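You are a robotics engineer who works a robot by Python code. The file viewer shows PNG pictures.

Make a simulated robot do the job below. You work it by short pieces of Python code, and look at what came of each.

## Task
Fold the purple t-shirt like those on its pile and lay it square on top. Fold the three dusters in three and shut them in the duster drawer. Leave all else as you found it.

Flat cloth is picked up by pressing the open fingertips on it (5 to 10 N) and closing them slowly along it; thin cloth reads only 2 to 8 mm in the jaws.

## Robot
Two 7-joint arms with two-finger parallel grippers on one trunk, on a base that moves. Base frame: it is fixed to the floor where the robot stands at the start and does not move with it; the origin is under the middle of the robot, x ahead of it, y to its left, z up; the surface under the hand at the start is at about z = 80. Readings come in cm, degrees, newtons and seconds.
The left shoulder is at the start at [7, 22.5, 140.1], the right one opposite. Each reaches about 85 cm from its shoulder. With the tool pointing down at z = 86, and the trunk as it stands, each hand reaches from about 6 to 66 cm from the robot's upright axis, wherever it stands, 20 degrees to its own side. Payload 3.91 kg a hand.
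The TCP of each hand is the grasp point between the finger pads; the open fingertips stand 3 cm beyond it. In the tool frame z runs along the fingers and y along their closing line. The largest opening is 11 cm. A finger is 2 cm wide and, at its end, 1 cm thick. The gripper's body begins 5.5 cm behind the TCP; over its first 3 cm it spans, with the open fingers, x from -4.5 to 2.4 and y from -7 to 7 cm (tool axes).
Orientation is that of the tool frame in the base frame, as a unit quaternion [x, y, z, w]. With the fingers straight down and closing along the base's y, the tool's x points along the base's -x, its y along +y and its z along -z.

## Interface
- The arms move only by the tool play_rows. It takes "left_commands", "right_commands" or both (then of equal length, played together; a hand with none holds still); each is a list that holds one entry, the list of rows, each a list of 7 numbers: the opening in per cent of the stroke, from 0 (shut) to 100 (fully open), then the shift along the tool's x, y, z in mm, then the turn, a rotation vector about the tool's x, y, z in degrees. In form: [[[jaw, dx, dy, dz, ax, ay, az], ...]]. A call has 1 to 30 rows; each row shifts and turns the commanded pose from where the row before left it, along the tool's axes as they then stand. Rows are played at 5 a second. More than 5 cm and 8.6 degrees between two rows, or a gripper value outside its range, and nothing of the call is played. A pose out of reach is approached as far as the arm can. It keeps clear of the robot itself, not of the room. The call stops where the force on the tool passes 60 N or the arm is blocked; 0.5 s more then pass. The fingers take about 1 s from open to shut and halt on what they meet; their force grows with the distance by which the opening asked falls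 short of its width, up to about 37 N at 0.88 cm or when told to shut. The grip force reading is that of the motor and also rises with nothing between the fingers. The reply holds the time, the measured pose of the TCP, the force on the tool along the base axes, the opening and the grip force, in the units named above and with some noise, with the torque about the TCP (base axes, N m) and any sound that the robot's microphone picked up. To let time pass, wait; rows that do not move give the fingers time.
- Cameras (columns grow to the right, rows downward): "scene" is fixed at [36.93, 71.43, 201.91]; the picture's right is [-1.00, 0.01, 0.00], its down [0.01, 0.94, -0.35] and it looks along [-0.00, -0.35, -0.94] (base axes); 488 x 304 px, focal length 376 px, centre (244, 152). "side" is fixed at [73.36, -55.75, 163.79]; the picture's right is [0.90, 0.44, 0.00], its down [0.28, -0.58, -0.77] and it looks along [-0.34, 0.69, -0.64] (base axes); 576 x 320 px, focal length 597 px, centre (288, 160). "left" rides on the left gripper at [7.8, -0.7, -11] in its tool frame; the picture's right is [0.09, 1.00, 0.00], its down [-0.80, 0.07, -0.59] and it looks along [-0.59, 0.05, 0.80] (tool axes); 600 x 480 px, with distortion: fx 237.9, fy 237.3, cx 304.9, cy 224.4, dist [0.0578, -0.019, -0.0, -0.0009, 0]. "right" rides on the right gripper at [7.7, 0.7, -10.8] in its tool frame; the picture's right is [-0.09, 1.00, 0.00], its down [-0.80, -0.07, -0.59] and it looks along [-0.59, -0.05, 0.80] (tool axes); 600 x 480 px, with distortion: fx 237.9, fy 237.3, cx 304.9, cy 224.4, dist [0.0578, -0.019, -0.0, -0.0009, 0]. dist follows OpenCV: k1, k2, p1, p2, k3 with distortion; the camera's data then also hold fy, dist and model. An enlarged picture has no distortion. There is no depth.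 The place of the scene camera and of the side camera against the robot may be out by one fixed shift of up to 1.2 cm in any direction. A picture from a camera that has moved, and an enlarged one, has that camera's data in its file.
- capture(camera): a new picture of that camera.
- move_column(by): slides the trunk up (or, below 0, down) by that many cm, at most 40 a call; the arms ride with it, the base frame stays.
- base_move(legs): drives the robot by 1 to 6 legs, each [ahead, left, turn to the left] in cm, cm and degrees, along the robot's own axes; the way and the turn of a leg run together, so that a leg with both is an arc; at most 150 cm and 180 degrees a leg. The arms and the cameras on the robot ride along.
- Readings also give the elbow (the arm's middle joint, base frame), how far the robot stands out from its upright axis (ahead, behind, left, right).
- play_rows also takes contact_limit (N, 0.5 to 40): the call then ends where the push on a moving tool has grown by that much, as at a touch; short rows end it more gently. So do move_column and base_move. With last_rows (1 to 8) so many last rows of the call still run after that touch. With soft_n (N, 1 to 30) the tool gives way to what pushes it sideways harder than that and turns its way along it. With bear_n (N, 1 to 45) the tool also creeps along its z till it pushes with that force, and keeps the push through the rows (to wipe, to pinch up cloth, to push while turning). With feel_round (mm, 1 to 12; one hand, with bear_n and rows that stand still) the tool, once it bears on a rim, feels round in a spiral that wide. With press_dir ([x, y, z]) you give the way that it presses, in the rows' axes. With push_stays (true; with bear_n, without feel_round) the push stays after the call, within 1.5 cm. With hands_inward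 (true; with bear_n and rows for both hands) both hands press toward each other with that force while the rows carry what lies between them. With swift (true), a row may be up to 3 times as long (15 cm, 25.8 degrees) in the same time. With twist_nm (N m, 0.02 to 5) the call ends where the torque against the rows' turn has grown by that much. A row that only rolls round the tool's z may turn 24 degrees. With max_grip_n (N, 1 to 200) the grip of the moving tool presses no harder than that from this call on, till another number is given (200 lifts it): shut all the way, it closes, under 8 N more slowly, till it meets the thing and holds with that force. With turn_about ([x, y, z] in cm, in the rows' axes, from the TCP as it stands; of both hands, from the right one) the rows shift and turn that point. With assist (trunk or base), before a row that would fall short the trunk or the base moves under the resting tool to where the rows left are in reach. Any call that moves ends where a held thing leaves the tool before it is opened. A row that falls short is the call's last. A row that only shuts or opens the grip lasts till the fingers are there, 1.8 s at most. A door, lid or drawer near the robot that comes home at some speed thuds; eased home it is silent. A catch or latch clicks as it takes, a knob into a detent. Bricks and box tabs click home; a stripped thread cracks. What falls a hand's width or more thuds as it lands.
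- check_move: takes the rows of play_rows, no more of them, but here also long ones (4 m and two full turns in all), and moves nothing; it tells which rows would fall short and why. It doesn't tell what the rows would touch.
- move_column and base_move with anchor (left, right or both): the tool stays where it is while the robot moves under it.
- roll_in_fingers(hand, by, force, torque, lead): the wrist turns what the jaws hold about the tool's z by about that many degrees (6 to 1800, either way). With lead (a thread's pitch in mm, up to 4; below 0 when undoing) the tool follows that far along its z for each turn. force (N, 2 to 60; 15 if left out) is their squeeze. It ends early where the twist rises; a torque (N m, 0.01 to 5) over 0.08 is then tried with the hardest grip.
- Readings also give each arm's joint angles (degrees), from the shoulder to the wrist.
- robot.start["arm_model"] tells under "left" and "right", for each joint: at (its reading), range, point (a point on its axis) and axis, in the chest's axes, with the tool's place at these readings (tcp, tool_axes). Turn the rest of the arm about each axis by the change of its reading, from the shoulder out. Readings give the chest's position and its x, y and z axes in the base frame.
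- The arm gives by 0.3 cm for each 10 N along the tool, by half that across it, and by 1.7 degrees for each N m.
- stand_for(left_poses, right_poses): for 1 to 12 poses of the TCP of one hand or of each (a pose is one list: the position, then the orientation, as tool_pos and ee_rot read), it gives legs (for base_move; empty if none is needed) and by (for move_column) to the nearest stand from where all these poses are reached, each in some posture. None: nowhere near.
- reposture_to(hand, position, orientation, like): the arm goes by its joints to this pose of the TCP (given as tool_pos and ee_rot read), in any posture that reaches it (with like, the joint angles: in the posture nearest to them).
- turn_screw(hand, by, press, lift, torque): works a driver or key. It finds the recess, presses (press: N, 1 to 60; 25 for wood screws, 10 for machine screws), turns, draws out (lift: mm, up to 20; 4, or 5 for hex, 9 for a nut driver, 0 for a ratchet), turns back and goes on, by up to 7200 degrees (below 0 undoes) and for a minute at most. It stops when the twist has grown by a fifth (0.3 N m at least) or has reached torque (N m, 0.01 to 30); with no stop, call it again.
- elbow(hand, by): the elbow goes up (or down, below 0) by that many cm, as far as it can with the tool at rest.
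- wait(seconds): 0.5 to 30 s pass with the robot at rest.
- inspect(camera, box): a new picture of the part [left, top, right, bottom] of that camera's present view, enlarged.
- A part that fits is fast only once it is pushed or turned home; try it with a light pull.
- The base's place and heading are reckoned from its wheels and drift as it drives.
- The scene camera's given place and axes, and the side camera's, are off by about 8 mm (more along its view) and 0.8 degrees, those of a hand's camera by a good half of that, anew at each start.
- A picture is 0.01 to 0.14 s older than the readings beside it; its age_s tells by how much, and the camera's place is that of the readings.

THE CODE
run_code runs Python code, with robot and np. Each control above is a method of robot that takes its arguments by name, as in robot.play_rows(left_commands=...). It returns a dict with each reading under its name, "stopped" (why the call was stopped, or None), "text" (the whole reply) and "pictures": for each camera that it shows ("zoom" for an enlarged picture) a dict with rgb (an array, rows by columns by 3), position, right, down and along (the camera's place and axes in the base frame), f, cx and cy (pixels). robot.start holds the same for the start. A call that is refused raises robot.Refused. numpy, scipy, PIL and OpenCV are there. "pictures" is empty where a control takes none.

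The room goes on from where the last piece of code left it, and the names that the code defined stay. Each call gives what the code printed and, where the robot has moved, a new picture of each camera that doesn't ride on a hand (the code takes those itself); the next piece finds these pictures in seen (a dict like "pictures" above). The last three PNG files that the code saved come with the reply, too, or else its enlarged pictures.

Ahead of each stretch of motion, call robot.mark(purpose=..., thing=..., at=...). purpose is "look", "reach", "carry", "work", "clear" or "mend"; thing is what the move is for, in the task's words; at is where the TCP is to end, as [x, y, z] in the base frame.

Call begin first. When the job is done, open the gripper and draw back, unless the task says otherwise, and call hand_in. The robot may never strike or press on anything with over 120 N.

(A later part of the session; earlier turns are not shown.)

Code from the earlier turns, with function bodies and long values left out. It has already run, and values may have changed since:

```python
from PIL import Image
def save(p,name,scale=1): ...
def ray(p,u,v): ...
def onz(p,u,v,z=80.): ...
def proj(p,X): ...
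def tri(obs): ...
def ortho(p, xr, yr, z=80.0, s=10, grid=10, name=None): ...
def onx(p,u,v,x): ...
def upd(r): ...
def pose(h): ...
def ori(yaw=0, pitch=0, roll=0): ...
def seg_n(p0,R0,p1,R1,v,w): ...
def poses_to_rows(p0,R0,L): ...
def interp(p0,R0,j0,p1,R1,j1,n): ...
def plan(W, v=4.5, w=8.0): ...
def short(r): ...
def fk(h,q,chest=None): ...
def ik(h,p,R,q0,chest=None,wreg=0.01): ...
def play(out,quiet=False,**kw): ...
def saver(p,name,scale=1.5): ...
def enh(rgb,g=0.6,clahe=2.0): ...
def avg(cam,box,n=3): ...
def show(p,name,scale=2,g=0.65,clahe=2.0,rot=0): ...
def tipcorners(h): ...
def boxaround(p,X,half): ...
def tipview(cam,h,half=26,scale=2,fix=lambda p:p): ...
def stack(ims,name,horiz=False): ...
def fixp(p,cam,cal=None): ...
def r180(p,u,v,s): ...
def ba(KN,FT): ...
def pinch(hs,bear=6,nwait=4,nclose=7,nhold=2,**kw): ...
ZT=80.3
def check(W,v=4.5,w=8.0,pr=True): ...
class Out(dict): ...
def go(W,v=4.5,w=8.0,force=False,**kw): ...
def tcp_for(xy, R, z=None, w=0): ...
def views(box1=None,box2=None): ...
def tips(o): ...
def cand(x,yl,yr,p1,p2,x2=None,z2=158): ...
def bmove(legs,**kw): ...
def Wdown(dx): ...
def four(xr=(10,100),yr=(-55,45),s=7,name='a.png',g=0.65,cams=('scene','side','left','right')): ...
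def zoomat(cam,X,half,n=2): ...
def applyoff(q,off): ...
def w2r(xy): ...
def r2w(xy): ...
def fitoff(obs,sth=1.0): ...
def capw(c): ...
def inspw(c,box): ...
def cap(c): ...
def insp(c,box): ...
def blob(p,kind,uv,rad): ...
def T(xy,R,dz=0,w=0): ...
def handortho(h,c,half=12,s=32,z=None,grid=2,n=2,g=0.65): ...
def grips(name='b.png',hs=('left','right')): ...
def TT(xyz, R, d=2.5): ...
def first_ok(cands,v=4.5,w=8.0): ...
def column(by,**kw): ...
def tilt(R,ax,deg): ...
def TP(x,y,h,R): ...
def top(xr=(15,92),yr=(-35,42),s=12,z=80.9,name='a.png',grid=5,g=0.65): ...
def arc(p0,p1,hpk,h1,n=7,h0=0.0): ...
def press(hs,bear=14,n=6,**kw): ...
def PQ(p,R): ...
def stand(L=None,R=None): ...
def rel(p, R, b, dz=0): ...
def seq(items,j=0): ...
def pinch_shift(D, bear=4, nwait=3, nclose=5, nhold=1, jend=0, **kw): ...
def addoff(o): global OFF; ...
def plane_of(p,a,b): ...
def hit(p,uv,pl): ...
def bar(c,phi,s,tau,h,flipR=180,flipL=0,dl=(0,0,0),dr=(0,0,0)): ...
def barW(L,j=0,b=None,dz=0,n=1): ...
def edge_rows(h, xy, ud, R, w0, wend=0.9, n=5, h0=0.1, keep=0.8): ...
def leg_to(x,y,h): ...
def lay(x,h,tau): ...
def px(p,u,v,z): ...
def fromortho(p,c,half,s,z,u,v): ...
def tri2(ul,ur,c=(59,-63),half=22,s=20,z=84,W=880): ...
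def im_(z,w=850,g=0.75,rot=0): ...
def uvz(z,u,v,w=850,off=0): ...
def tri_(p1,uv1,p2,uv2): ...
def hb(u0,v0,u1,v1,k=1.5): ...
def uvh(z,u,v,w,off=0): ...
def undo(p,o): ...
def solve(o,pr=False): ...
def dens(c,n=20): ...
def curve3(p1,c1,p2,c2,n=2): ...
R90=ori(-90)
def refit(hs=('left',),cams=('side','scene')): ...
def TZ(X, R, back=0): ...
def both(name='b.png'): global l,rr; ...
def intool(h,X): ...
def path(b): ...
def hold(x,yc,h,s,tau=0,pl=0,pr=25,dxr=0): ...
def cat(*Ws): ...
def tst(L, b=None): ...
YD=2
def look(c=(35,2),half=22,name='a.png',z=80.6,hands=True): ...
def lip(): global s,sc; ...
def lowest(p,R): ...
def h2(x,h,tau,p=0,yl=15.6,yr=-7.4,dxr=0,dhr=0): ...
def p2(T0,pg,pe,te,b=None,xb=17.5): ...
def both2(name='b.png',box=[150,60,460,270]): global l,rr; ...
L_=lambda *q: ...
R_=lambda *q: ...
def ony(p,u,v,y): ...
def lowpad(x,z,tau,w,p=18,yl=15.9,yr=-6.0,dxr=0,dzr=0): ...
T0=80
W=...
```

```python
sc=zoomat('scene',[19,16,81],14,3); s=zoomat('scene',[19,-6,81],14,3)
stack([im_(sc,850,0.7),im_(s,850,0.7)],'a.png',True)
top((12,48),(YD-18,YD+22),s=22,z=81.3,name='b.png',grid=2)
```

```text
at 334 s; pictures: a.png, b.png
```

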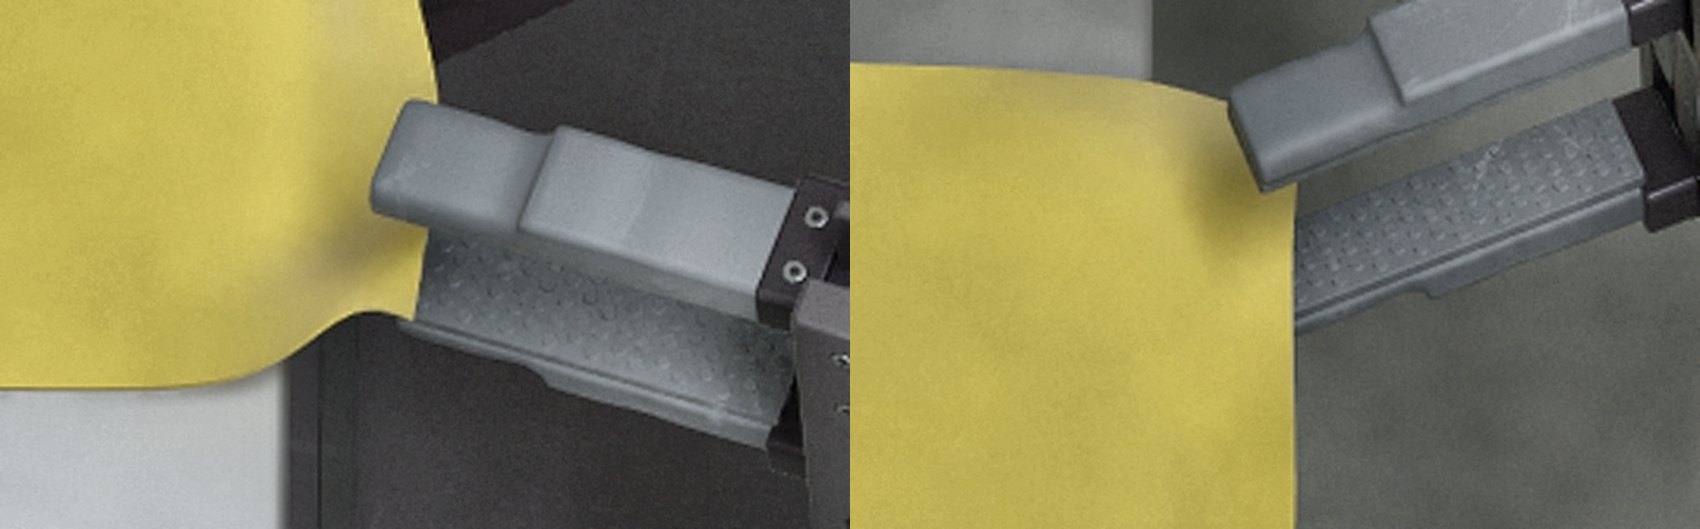

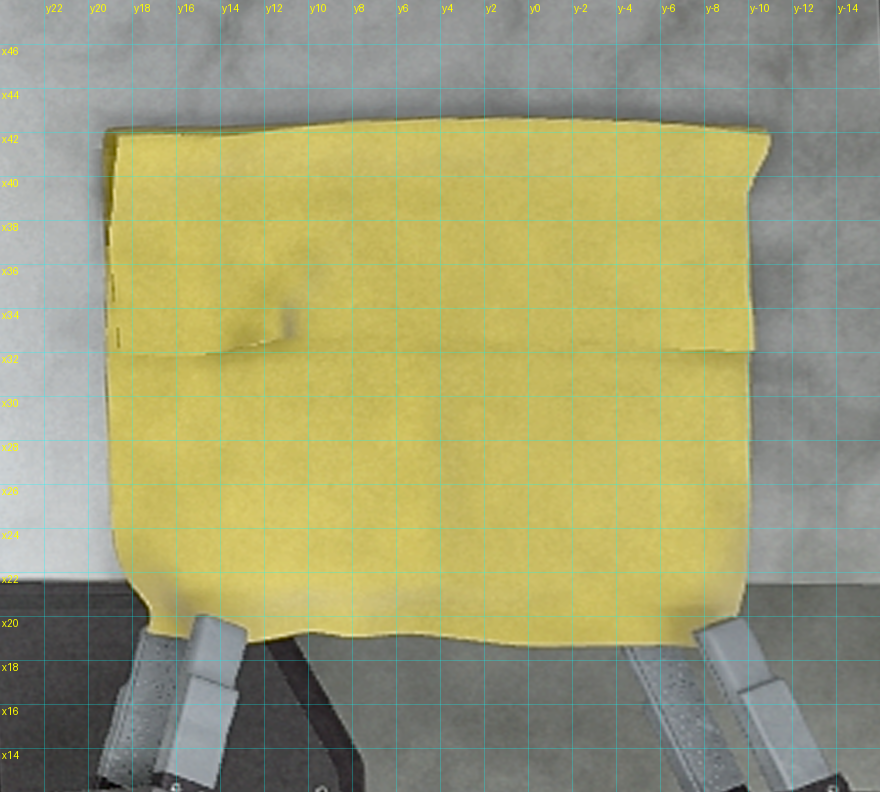

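```python
W=cat(lowpad(19.8,81.7,72,3.6,20,yl=16.1,dxr=0),lowpad(21.2,81.7,66,3.2,20,yl=16.2,dxr=-0.4))
for h in W: W[h]=[w[:3]+(3,) for w in W[h]]
r=go(W,v=1.5)
both2('a.png',[170,80,440,250])
```

```text
t=335.8 stopped=None
  l p=[19.27, 17.2, 84.24] z^=[0.86, -0.34, -0.38] F=[-0.1, 0.8, 0.4] w=3.26 gf=0.0 J=[-18.2, 43.4, -75.3, 86.8, 57.1, 11.7, -44.9]
  r p=[18.91, -7.13, 84.26] z^=[0.86, 0.34, -0.38] F=[-0.5, 0.3, -0.1] w=3.19 gf=0.2 J=[-17.0, 32.9, -78.0, 84.6, 58.4, 8.1, -52.1]
  TEXT: left joints allow a turn about the tool's z of: [140.0, -280.0] | right joints allow a turn about the tool's z of: [280.0, -130.0]
at 336 s; pictures: scene, side, a.png
```

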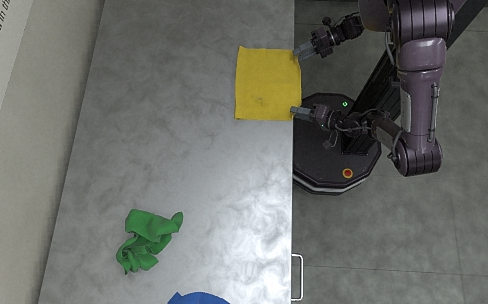

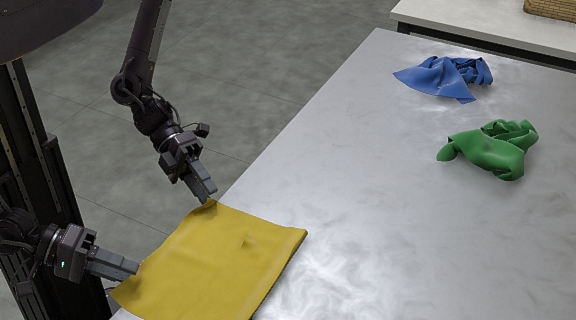

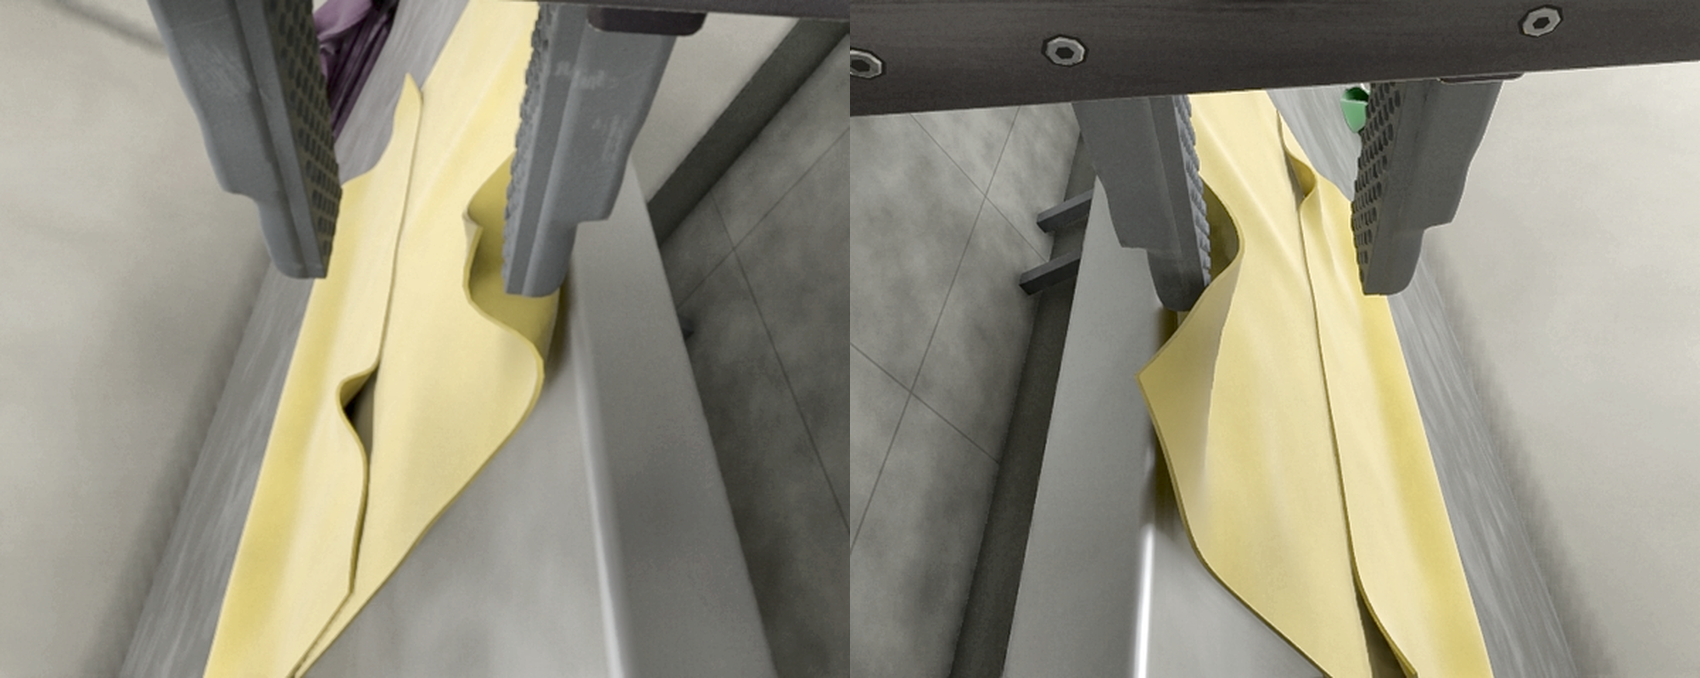

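```python
W=cat(lowpad(21.5,81.55,66,0.2,20,yl=16.2,dxr=-0.2))
for h in W: W[h]=[W[h][0][:2]+(0,6),W[h][0][:2]+(0,4)]
r=go(W,max_grip_n=14)
both2('a.png',[220,100,390,230])
top((14,48),(YD-18,YD+22),s=22,z=81.3,name='b.png',grid=2)
```

```text
t=338.6 stopped=None
  l p=[19.02, 17.17, 82.83] z^=[0.86, -0.34, -0.39] F=[0.9, -0.1, 0.0] w=0.15 gf=15.9 J=[-18.3, 41.3, -74.7, 83.2, 56.7, 12.5, -43.4]
  r p=[18.8, -6.99, 82.85] z^=[0.86, 0.34, -0.39] F=[2.2, 0.0, 0.3] w=0.2 gf=15.1 J=[-16.8, 31.0, -77.4, 80.9, 57.5, 9.0, -50.4]
  TEXT: left joints allow a turn about the tool's z of: [140.0, -280.0] | right joints allow a turn about the tool's z of: [280.0, -130.0]
at 339 s; pictures: scene, side, a.png, b.png
```

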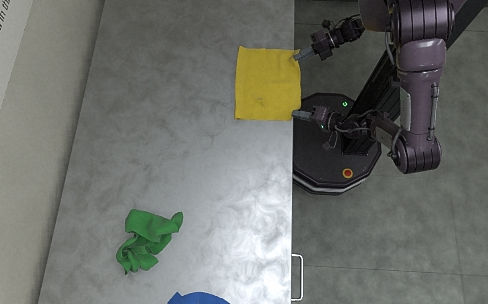

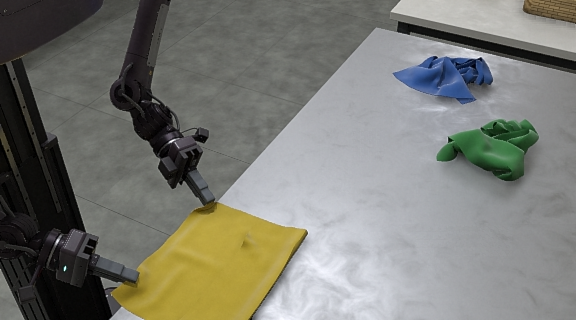

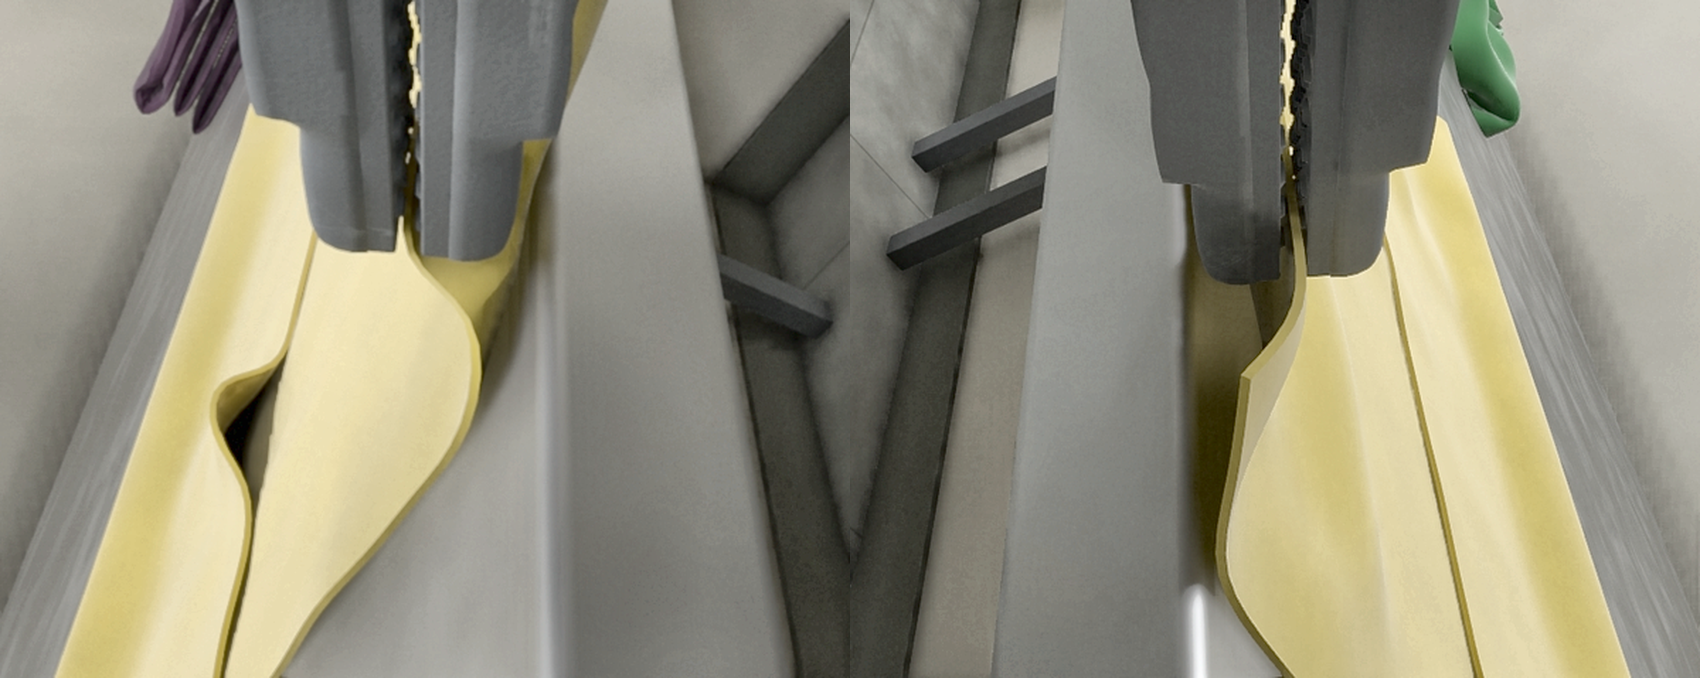

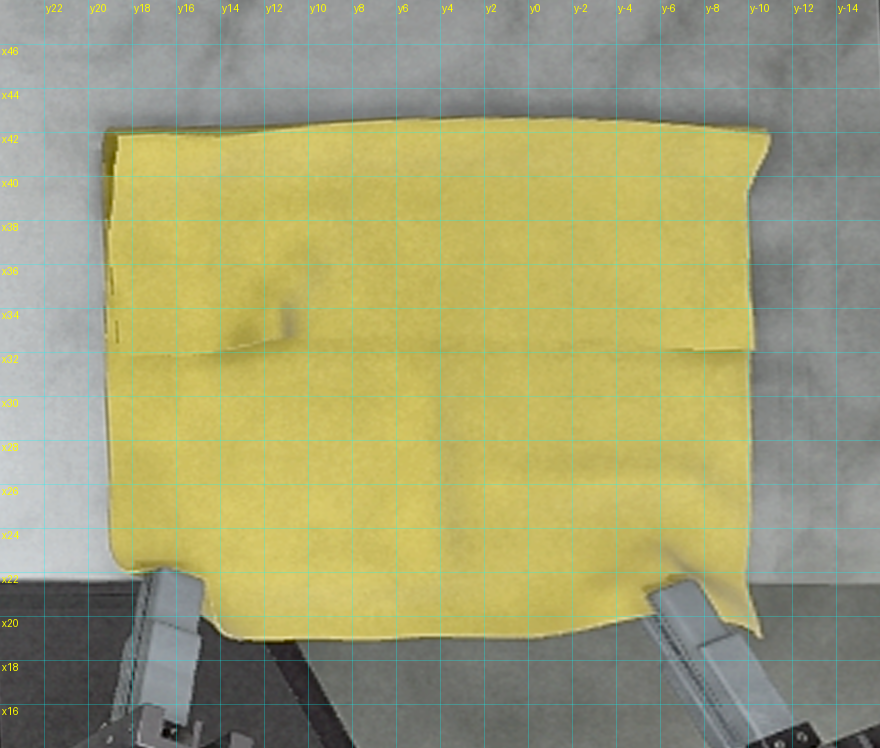

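```python
P_=20
L=[h2(22.6,4.3,50,P_,16.6,-6.1),h2(25.8,7.8,32,P_,17.1,-6.1),h2(30.7,9.2,10,P_,17.2,-6.1),h2(35.6,7.7,-12,P_,17.2,-6.1),h2(39.0,4.9,-26,P_,17.2,-6.1),h2(40.6,3.0,-32,P_,17.2,-6.1)]
print([(round(lowest(*a),1),round(lowest(*b),1)) for a,b in L])
robot.mark(purpose='work',thing='yellow duster',at=L[-1][0][0].round(1).tolist())
r=go(barW(L),v=2,w=6)
look((35,4),19,z=81.3)
```

```text
[(3.5, 3.5), (10.2, 10.2), (15.0, 15.0), (13.3, 13.3), (8.3, 8.3), (5.4, 5.4)]
t=344.2 stopped=None
  l p=[42.07, 18.26, 85.75] z^=[-0.49, -0.35, -0.8] F=[-0.8, -1.3, 2.7] w=0.15 gf=16.0 J=[62.6, 5.1, -130.1, 20.9, -66.7, 57.1, 26.6]
  r p=[42.06, -7.16, 85.7] z^=[-0.5, 0.34, -0.8] F=[-2.7, -0.9, 1.0] w=0.2 gf=14.5 J=[62.0, -3.5, -130.1, 19.7, -63.0, 56.2, 37.9]
  TEXT: left joints allow a turn about the tool's z of: [230.0, -140.0] | right joints allow a turn about the tool's z of: [130.0, -240.0]
at 344 s; pictures: scene, side, a.png, b.png
```

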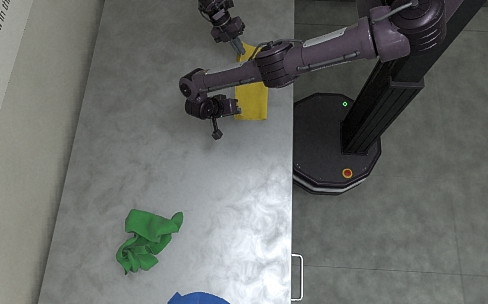

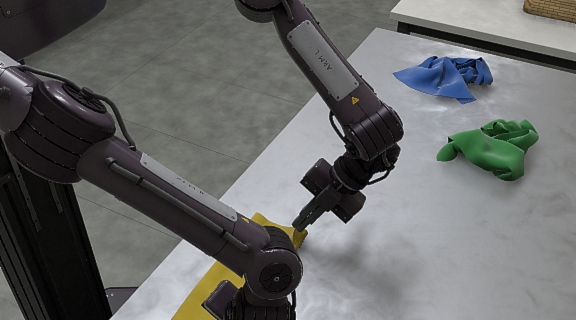

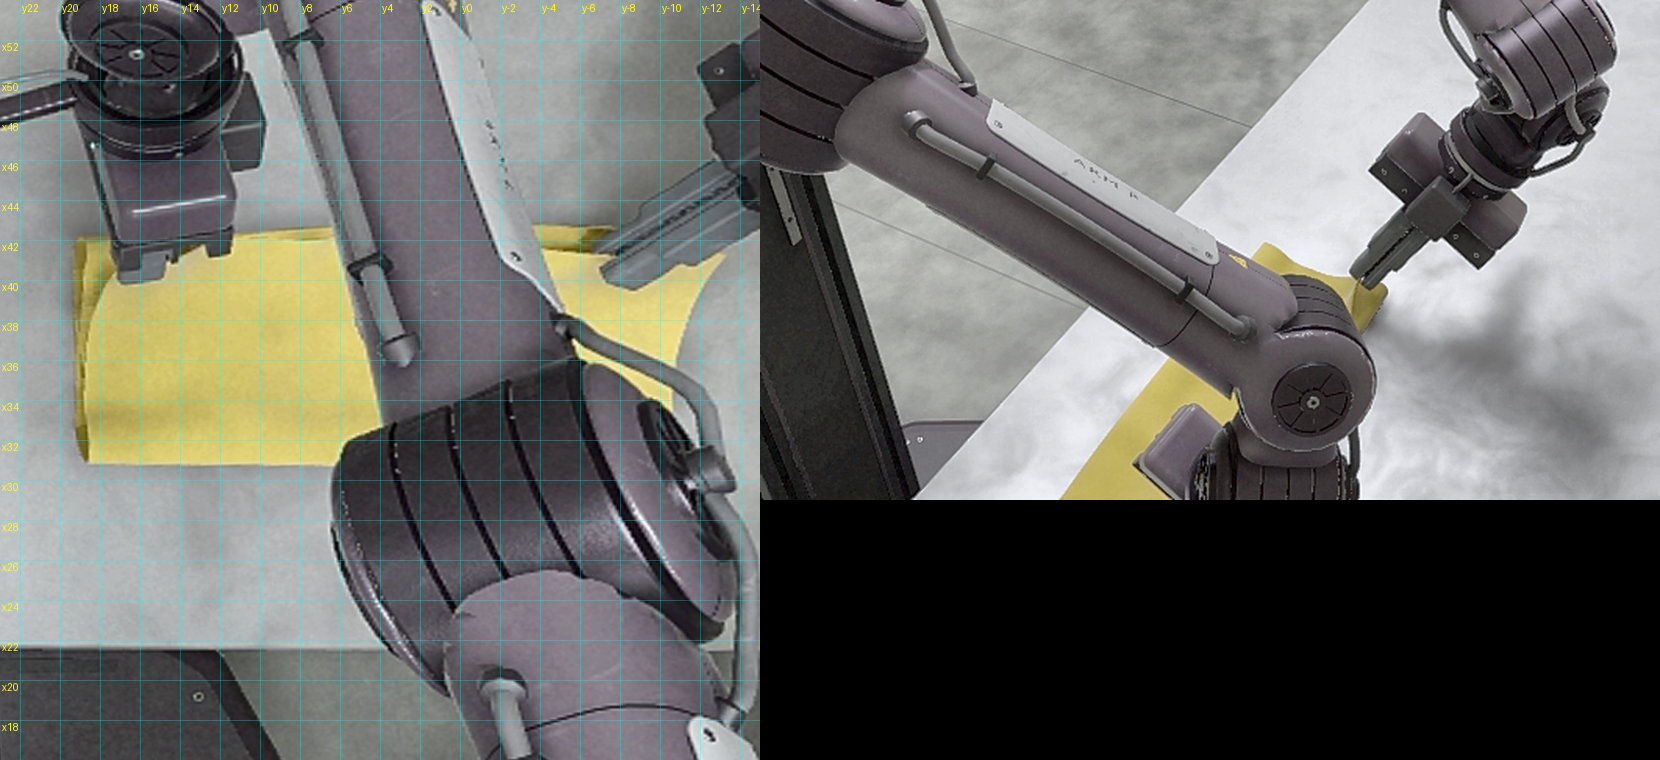

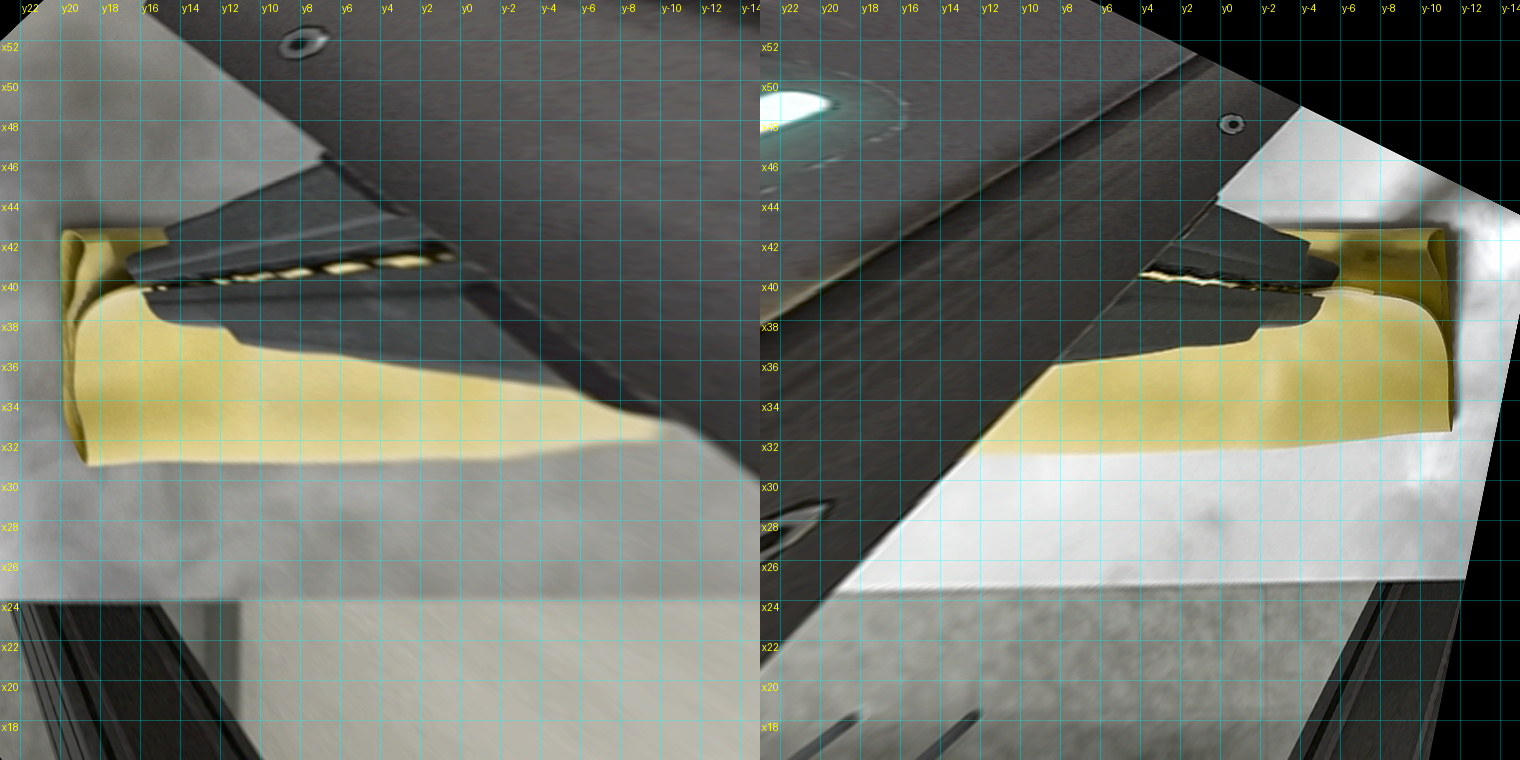

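```python
A=barW([h2(40.7,3.1,-32,P_,17.2,-6.1)],j=20,n=2); B=barW([h2(43.2,6.3,-28,P_,18.2,-7.0)],j=30)
RgR=tilt(ori(90,25),[0,-1,0],38)
C={'left':[(TP(45,24,25,R90),R90,33)],'right':[(TP(50,-2,16,RgR),RgR,33)]}
W=cat(A,B,C)
robot.mark(purpose='clear',thing='yellow duster',at=C['left'][0][0].round(1).tolist())
r=go(W,v=4)
a=handortho('left',(37,4),half=19,s=22,z=81.3)
I=top((18,56),(-15,23),s=22,z=81.3,name=None,grid=2); stack([I,a],'a.png',True)
```

```text
t=348.0 stopped=None
  l p=[45.03, 23.88, 108.35] z^=[-0.0, 0.0, -1.0] F=[-0.2, 0.2, 0.7] w=3.65 gf=0.1 J=[100.6, 45.0, -114.1, 99.1, -72.6, 4.6, 52.7]
  r p=[48.23, -3.26, 98.55] z^=[0.56, 0.42, -0.71] F=[-0.9, 0.9, 1.0] w=3.59 gf=0.0 J=[62.4, 42.7, -101.6, 102.1, -12.3, -30.9, 21.1]
  TEXT: left joints allow a turn about the tool's z of: [230.0, -120.0] | right joints allow a turn about the tool's z of: [240.0, -220.0]
at 348 s; pictures: scene, side, a.png
```

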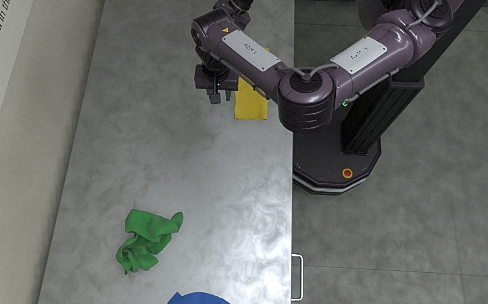

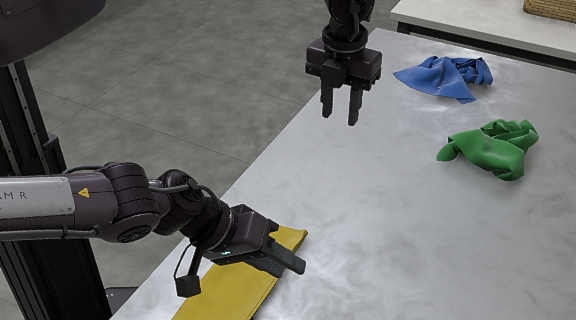

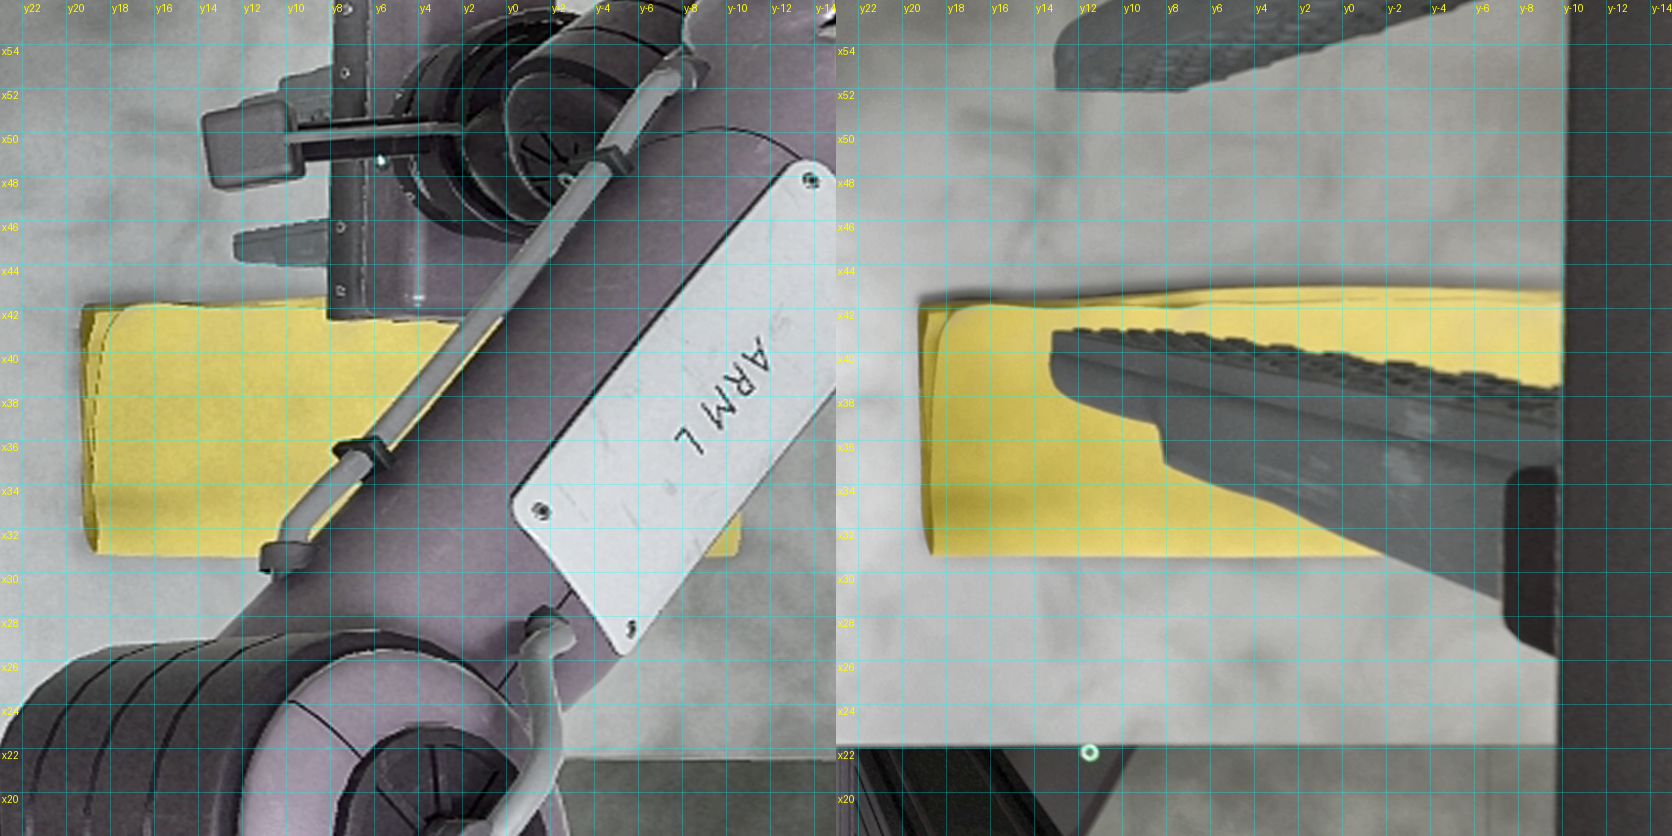

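```python
b=(-3.7,55,0,0)
p_,R_g=rel(TP(57.5,55,1.2,RgR),RgR,b[:3]); p2_,R2=rel(TP(46,52,39,ori(90)),ori(90),b[:3])
print(check({'right':[(p_,R_g,33),(p2_,R2,0)]}))
robot.mark(purpose='reach',thing='green duster',at=[48.3,50.6,98.6])
r=bmove([leg_to(-3.7,55,0)])
ims=[Image.fromarray(enh(cap(h)['rgb'],0.7,1.5)).rotate(180).resize((900,720)) for h in('left','right')]
stack(ims,'a.png',True)
```

```text
CHECK: every row is in reach
True
t=351.5 stopped=None
  l p=[45.54, 76.68, 108.33] z^=[-0.0, 0.0, -1.0] F=[-0.5, 0.9, 2.2] w=3.65 gf=0.0 J=[100.5, 44.9, -114.1, 99.1, -72.6, 4.5, 52.7]
  r p=[48.52, 49.61, 98.57] z^=[0.57, 0.42, -0.71] F=[0.5, 1.3, -0.8] w=3.59 gf=0.1 J=[62.4, 42.7, -101.6, 102.1, -12.4, -30.9, 21.2]
  base [-2.82, 54.29, -0.2] chest [-2.64, 54.11, 140.06]
at 352 s; pictures: scene, side, a.png
```

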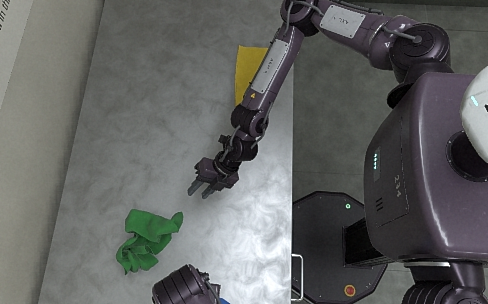

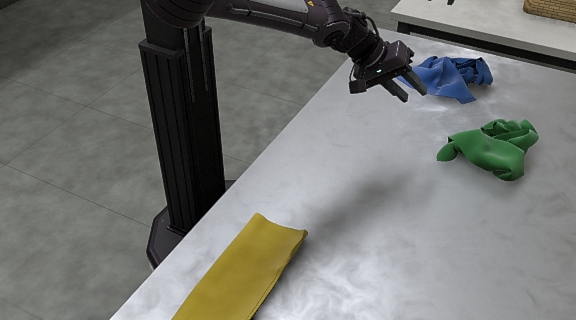

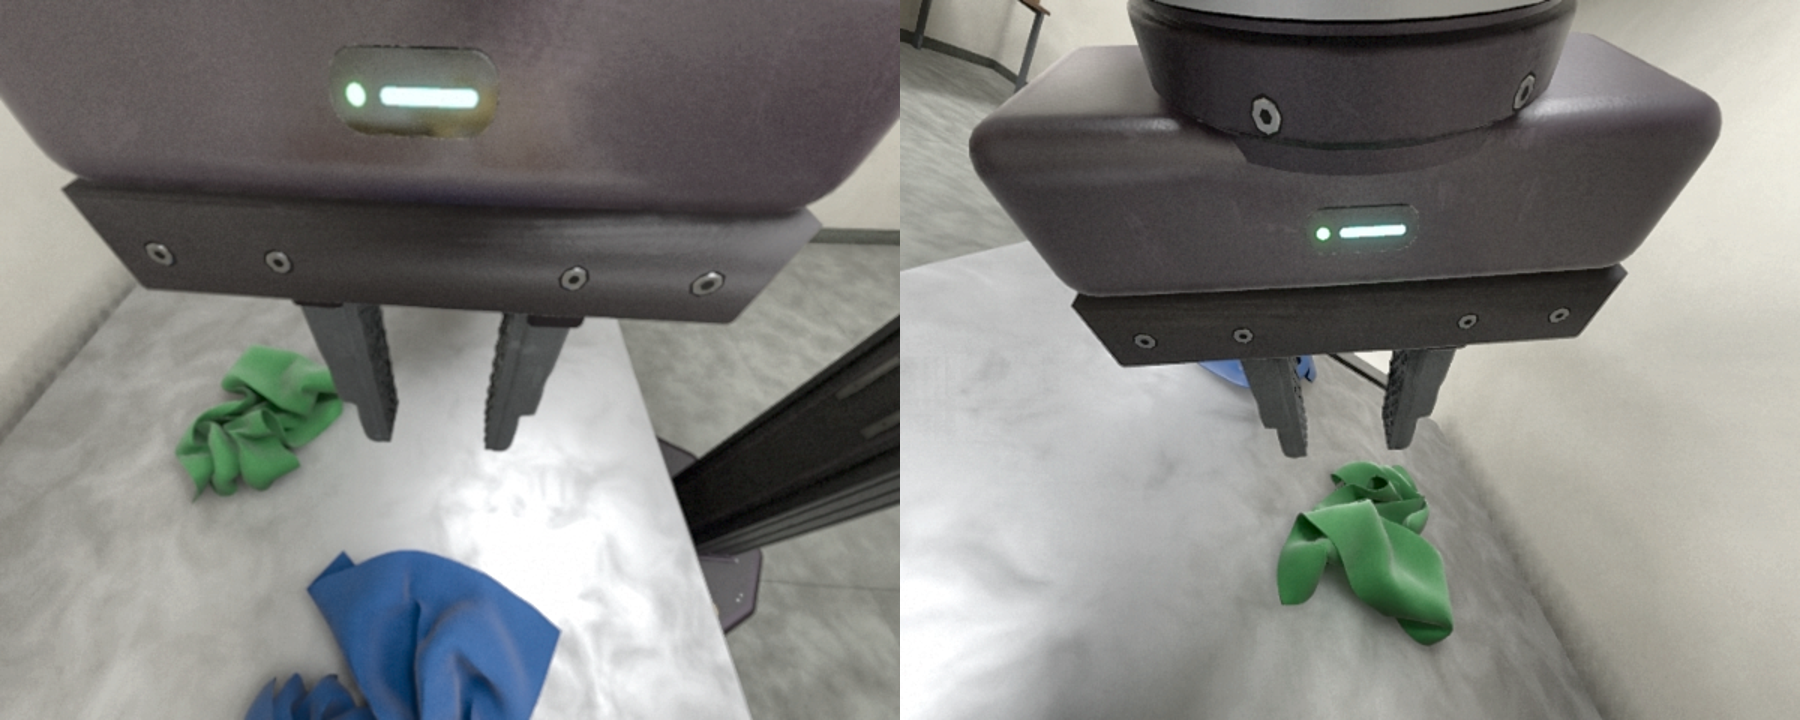

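```python
g1=avg('right',hb(350,480,490,620),4); g2=zoomat('side',[57.5,55,81],22,4); g3=zoomat('scene',[57.5,55,81],20,4)
stack([im_(g1,760,0.6,180),im_(g2,900,0.6)],'a.png',True)
bl=avg('left',hb(230,535,580,719),3)
stack([im_(g3,800,0.6),im_(bl,950,0.6,180)],'b.png',True)
i1,zA,TA=tipview('scene','right',14,1); i3,zC,TC=tipview('side','right',22,1)
stack([i1,i3],'c.png',True)
```

```text
scene right [[[307.0, 196.0], [297.0, 133.0], [328.0, 140.0], [339.0, 202.0]], [[189.0, 171.0], [180.0, 108.0], [147.0, 101.0], [156.0, 165.0]]]
side right [[[239.0, 152.0], [232.0, 208.0], [203.0, 219.0], [210.0, 163.0]], [[346.0, 112.0], [339.0, 168.0], [369.0, 157.0], [376.0, 100.0]]]
at 352 s; pictures: a.png, b.png, c.png
```

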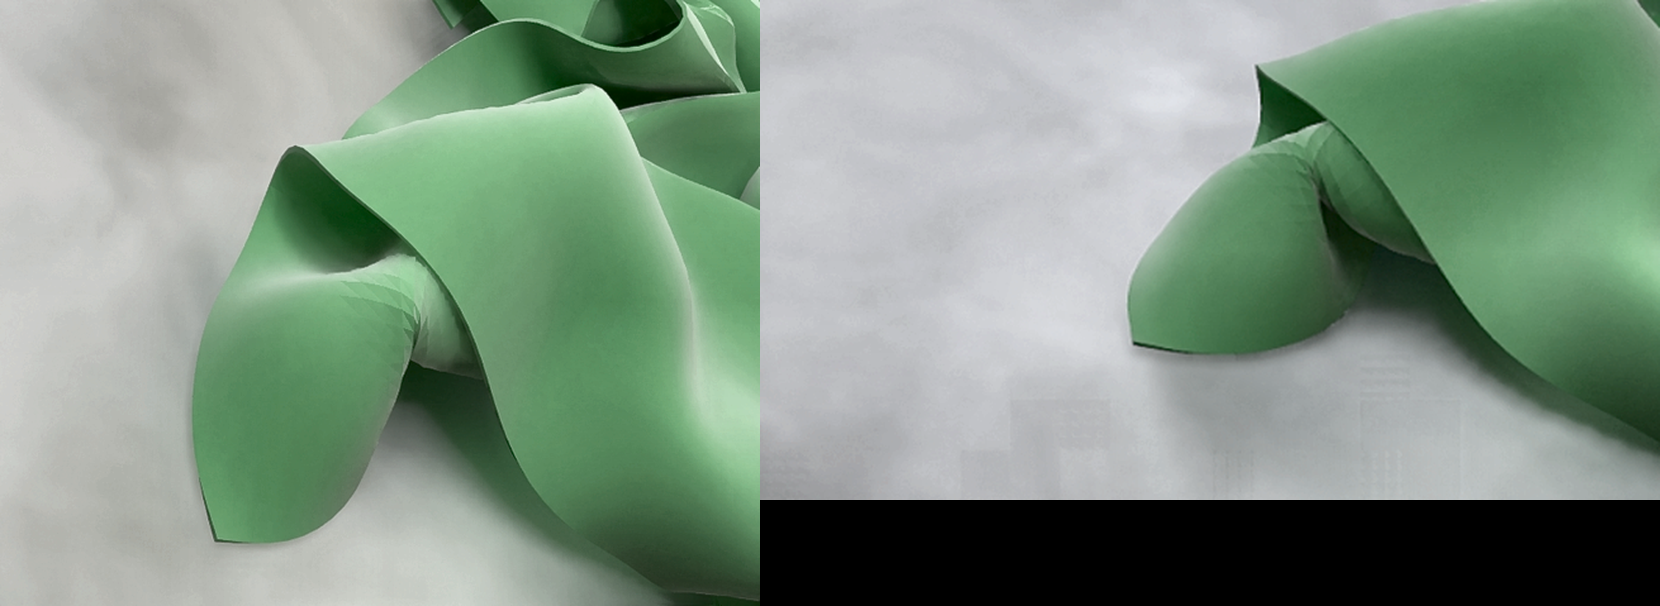

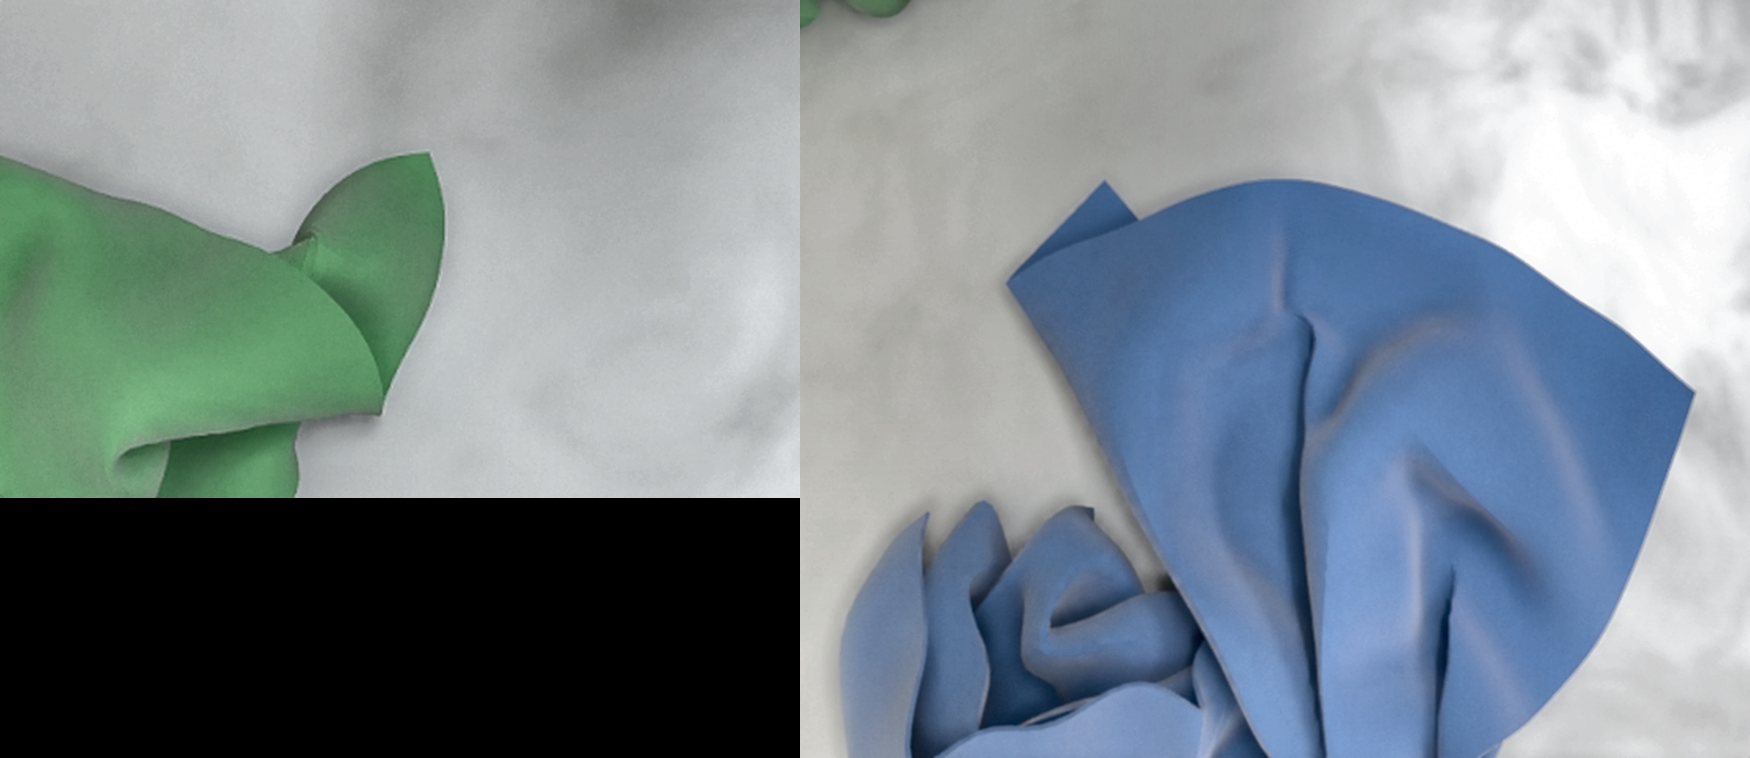

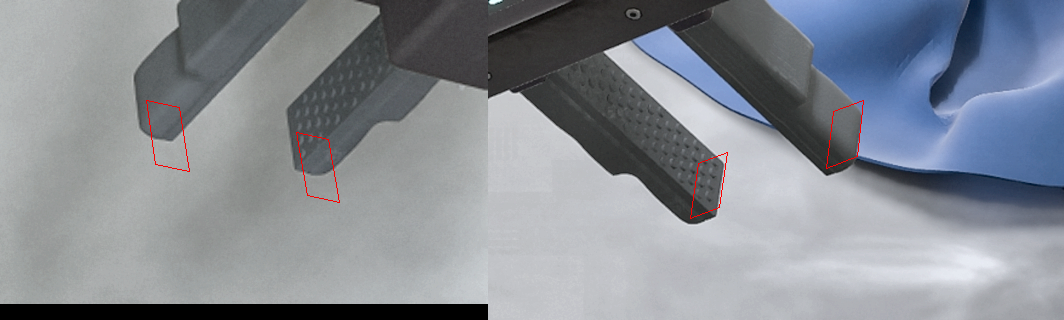

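```python
o=fitoff([(zA,(286,108),TA[0][1]),(zA,(295,171),TA[0][0]),(zC,(236,159),TC[0][0]),(zC,(229,216),TC[0][1])],sth=0.3); addoff(o)
g2=applyoff(g2,o); g3=applyoff(g3,o)
G1=lambda *q:uvh(g1,*q,760); G2=lambda *q:uvz(g2,*q,900,760); G3=lambda *q:uvz(g3,*q,800)
for nm,a,b,c in[('A',(216,541),(1134,345),(430,153)),('B',(296,147),(1257,66),(382,414)),('cusp',(418,330),(1320,190),(317,238))]:
    print(nm,[np.round(x,2) for x in tri([(g1,)+G1(*a),(g2,)+G2(*b),(g3,)+G3(*c)])],[np.round(x,2) for x in tri([(g2,)+G2(*b),(g3,)+G3(*c)])])
print(curve3(g3,[G3(*q) for q in[(430,153),(441,185),(445,225),(440,270),(428,310),(405,355),(387,395)]],g1,[G1(*q) for q in[(216,541),(200,485),(193,420),(198,350),(215,305),(240,255),(265,200),(283,157)]],1).round(2))
print(curve3(g3,[G3(*q) for q in[(430,153),(390,157),(350,175),(315,208),(293,245)]],g1,[G1(*q) for q in[(216,541),(280,541),(330,518),(365,470),(395,395)]],1).round(2))
```

```text
off [-0.23  0.6   0.  ] res [0.12 0.15 0.19 0.15]
OFF [-0.14  1.64  2.51]
A [array([56.71, 53.06, 80.29]), array([0.19, 0.07, 0.19])] [array([56.79, 52.95, 80.32]), array([0.09, 0.09])]
B [array([56.8 , 59.92, 82.27]), array([0.16, 0.17, 0.23])] [array([56.83, 59.92, 82.44]), array([0.17, 0.17])]
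cusp [array([58.94, 55.88, 83.03]), array([0.22, 0.11, 0.15])] [array([59.02, 55.75, 83.04]), array([0.01, 0.01])]
[[5.670e+01 5.307e+01 8.039e+01 3.700e-01]
 [5.656e+01 5.374e+01 8.000e+01 0.000e+00]
 [5.640e+01 5.473e+01 7.978e+01 1.000e-02]
 [5.648e+01 5.584e+01 7.934e+01 0.000e+00]
 [5.678e+01 5.681e+01 7.878e+01 1.000e-02]
 [5.752e+01 5.781e+01 7.740e+01 0.000e+00]
 [5.806e+01 5.874e+01 7.639e+01 1.000e-02]]
[[5.681e+01 5.304e+01 8.069e+01 1.000e-02]
 [5.776e+01 5.327e+01 8.115e+01 1.000e-02]
 [5.849e+01 5.398e+01 8.193e+01 2.100e-01]
 [5.938e+01 5.476e+01 8.085e+01 5.000e-01]
 [6.008e+01 5.556e+01 7.980e+01 4.500e-01]]
at 352 s; pictures: none, as the robot has not moved
```

```python
g4=avg('left',hb(165,385,325,515),5); g5=zoomat('scene',[66,67,82],24,4)
stack([im_(g4,950,0.55,180),im_(g5,800,0.55)],'a.png',True)
```

```text
at 352 s; pictures: a.png
```

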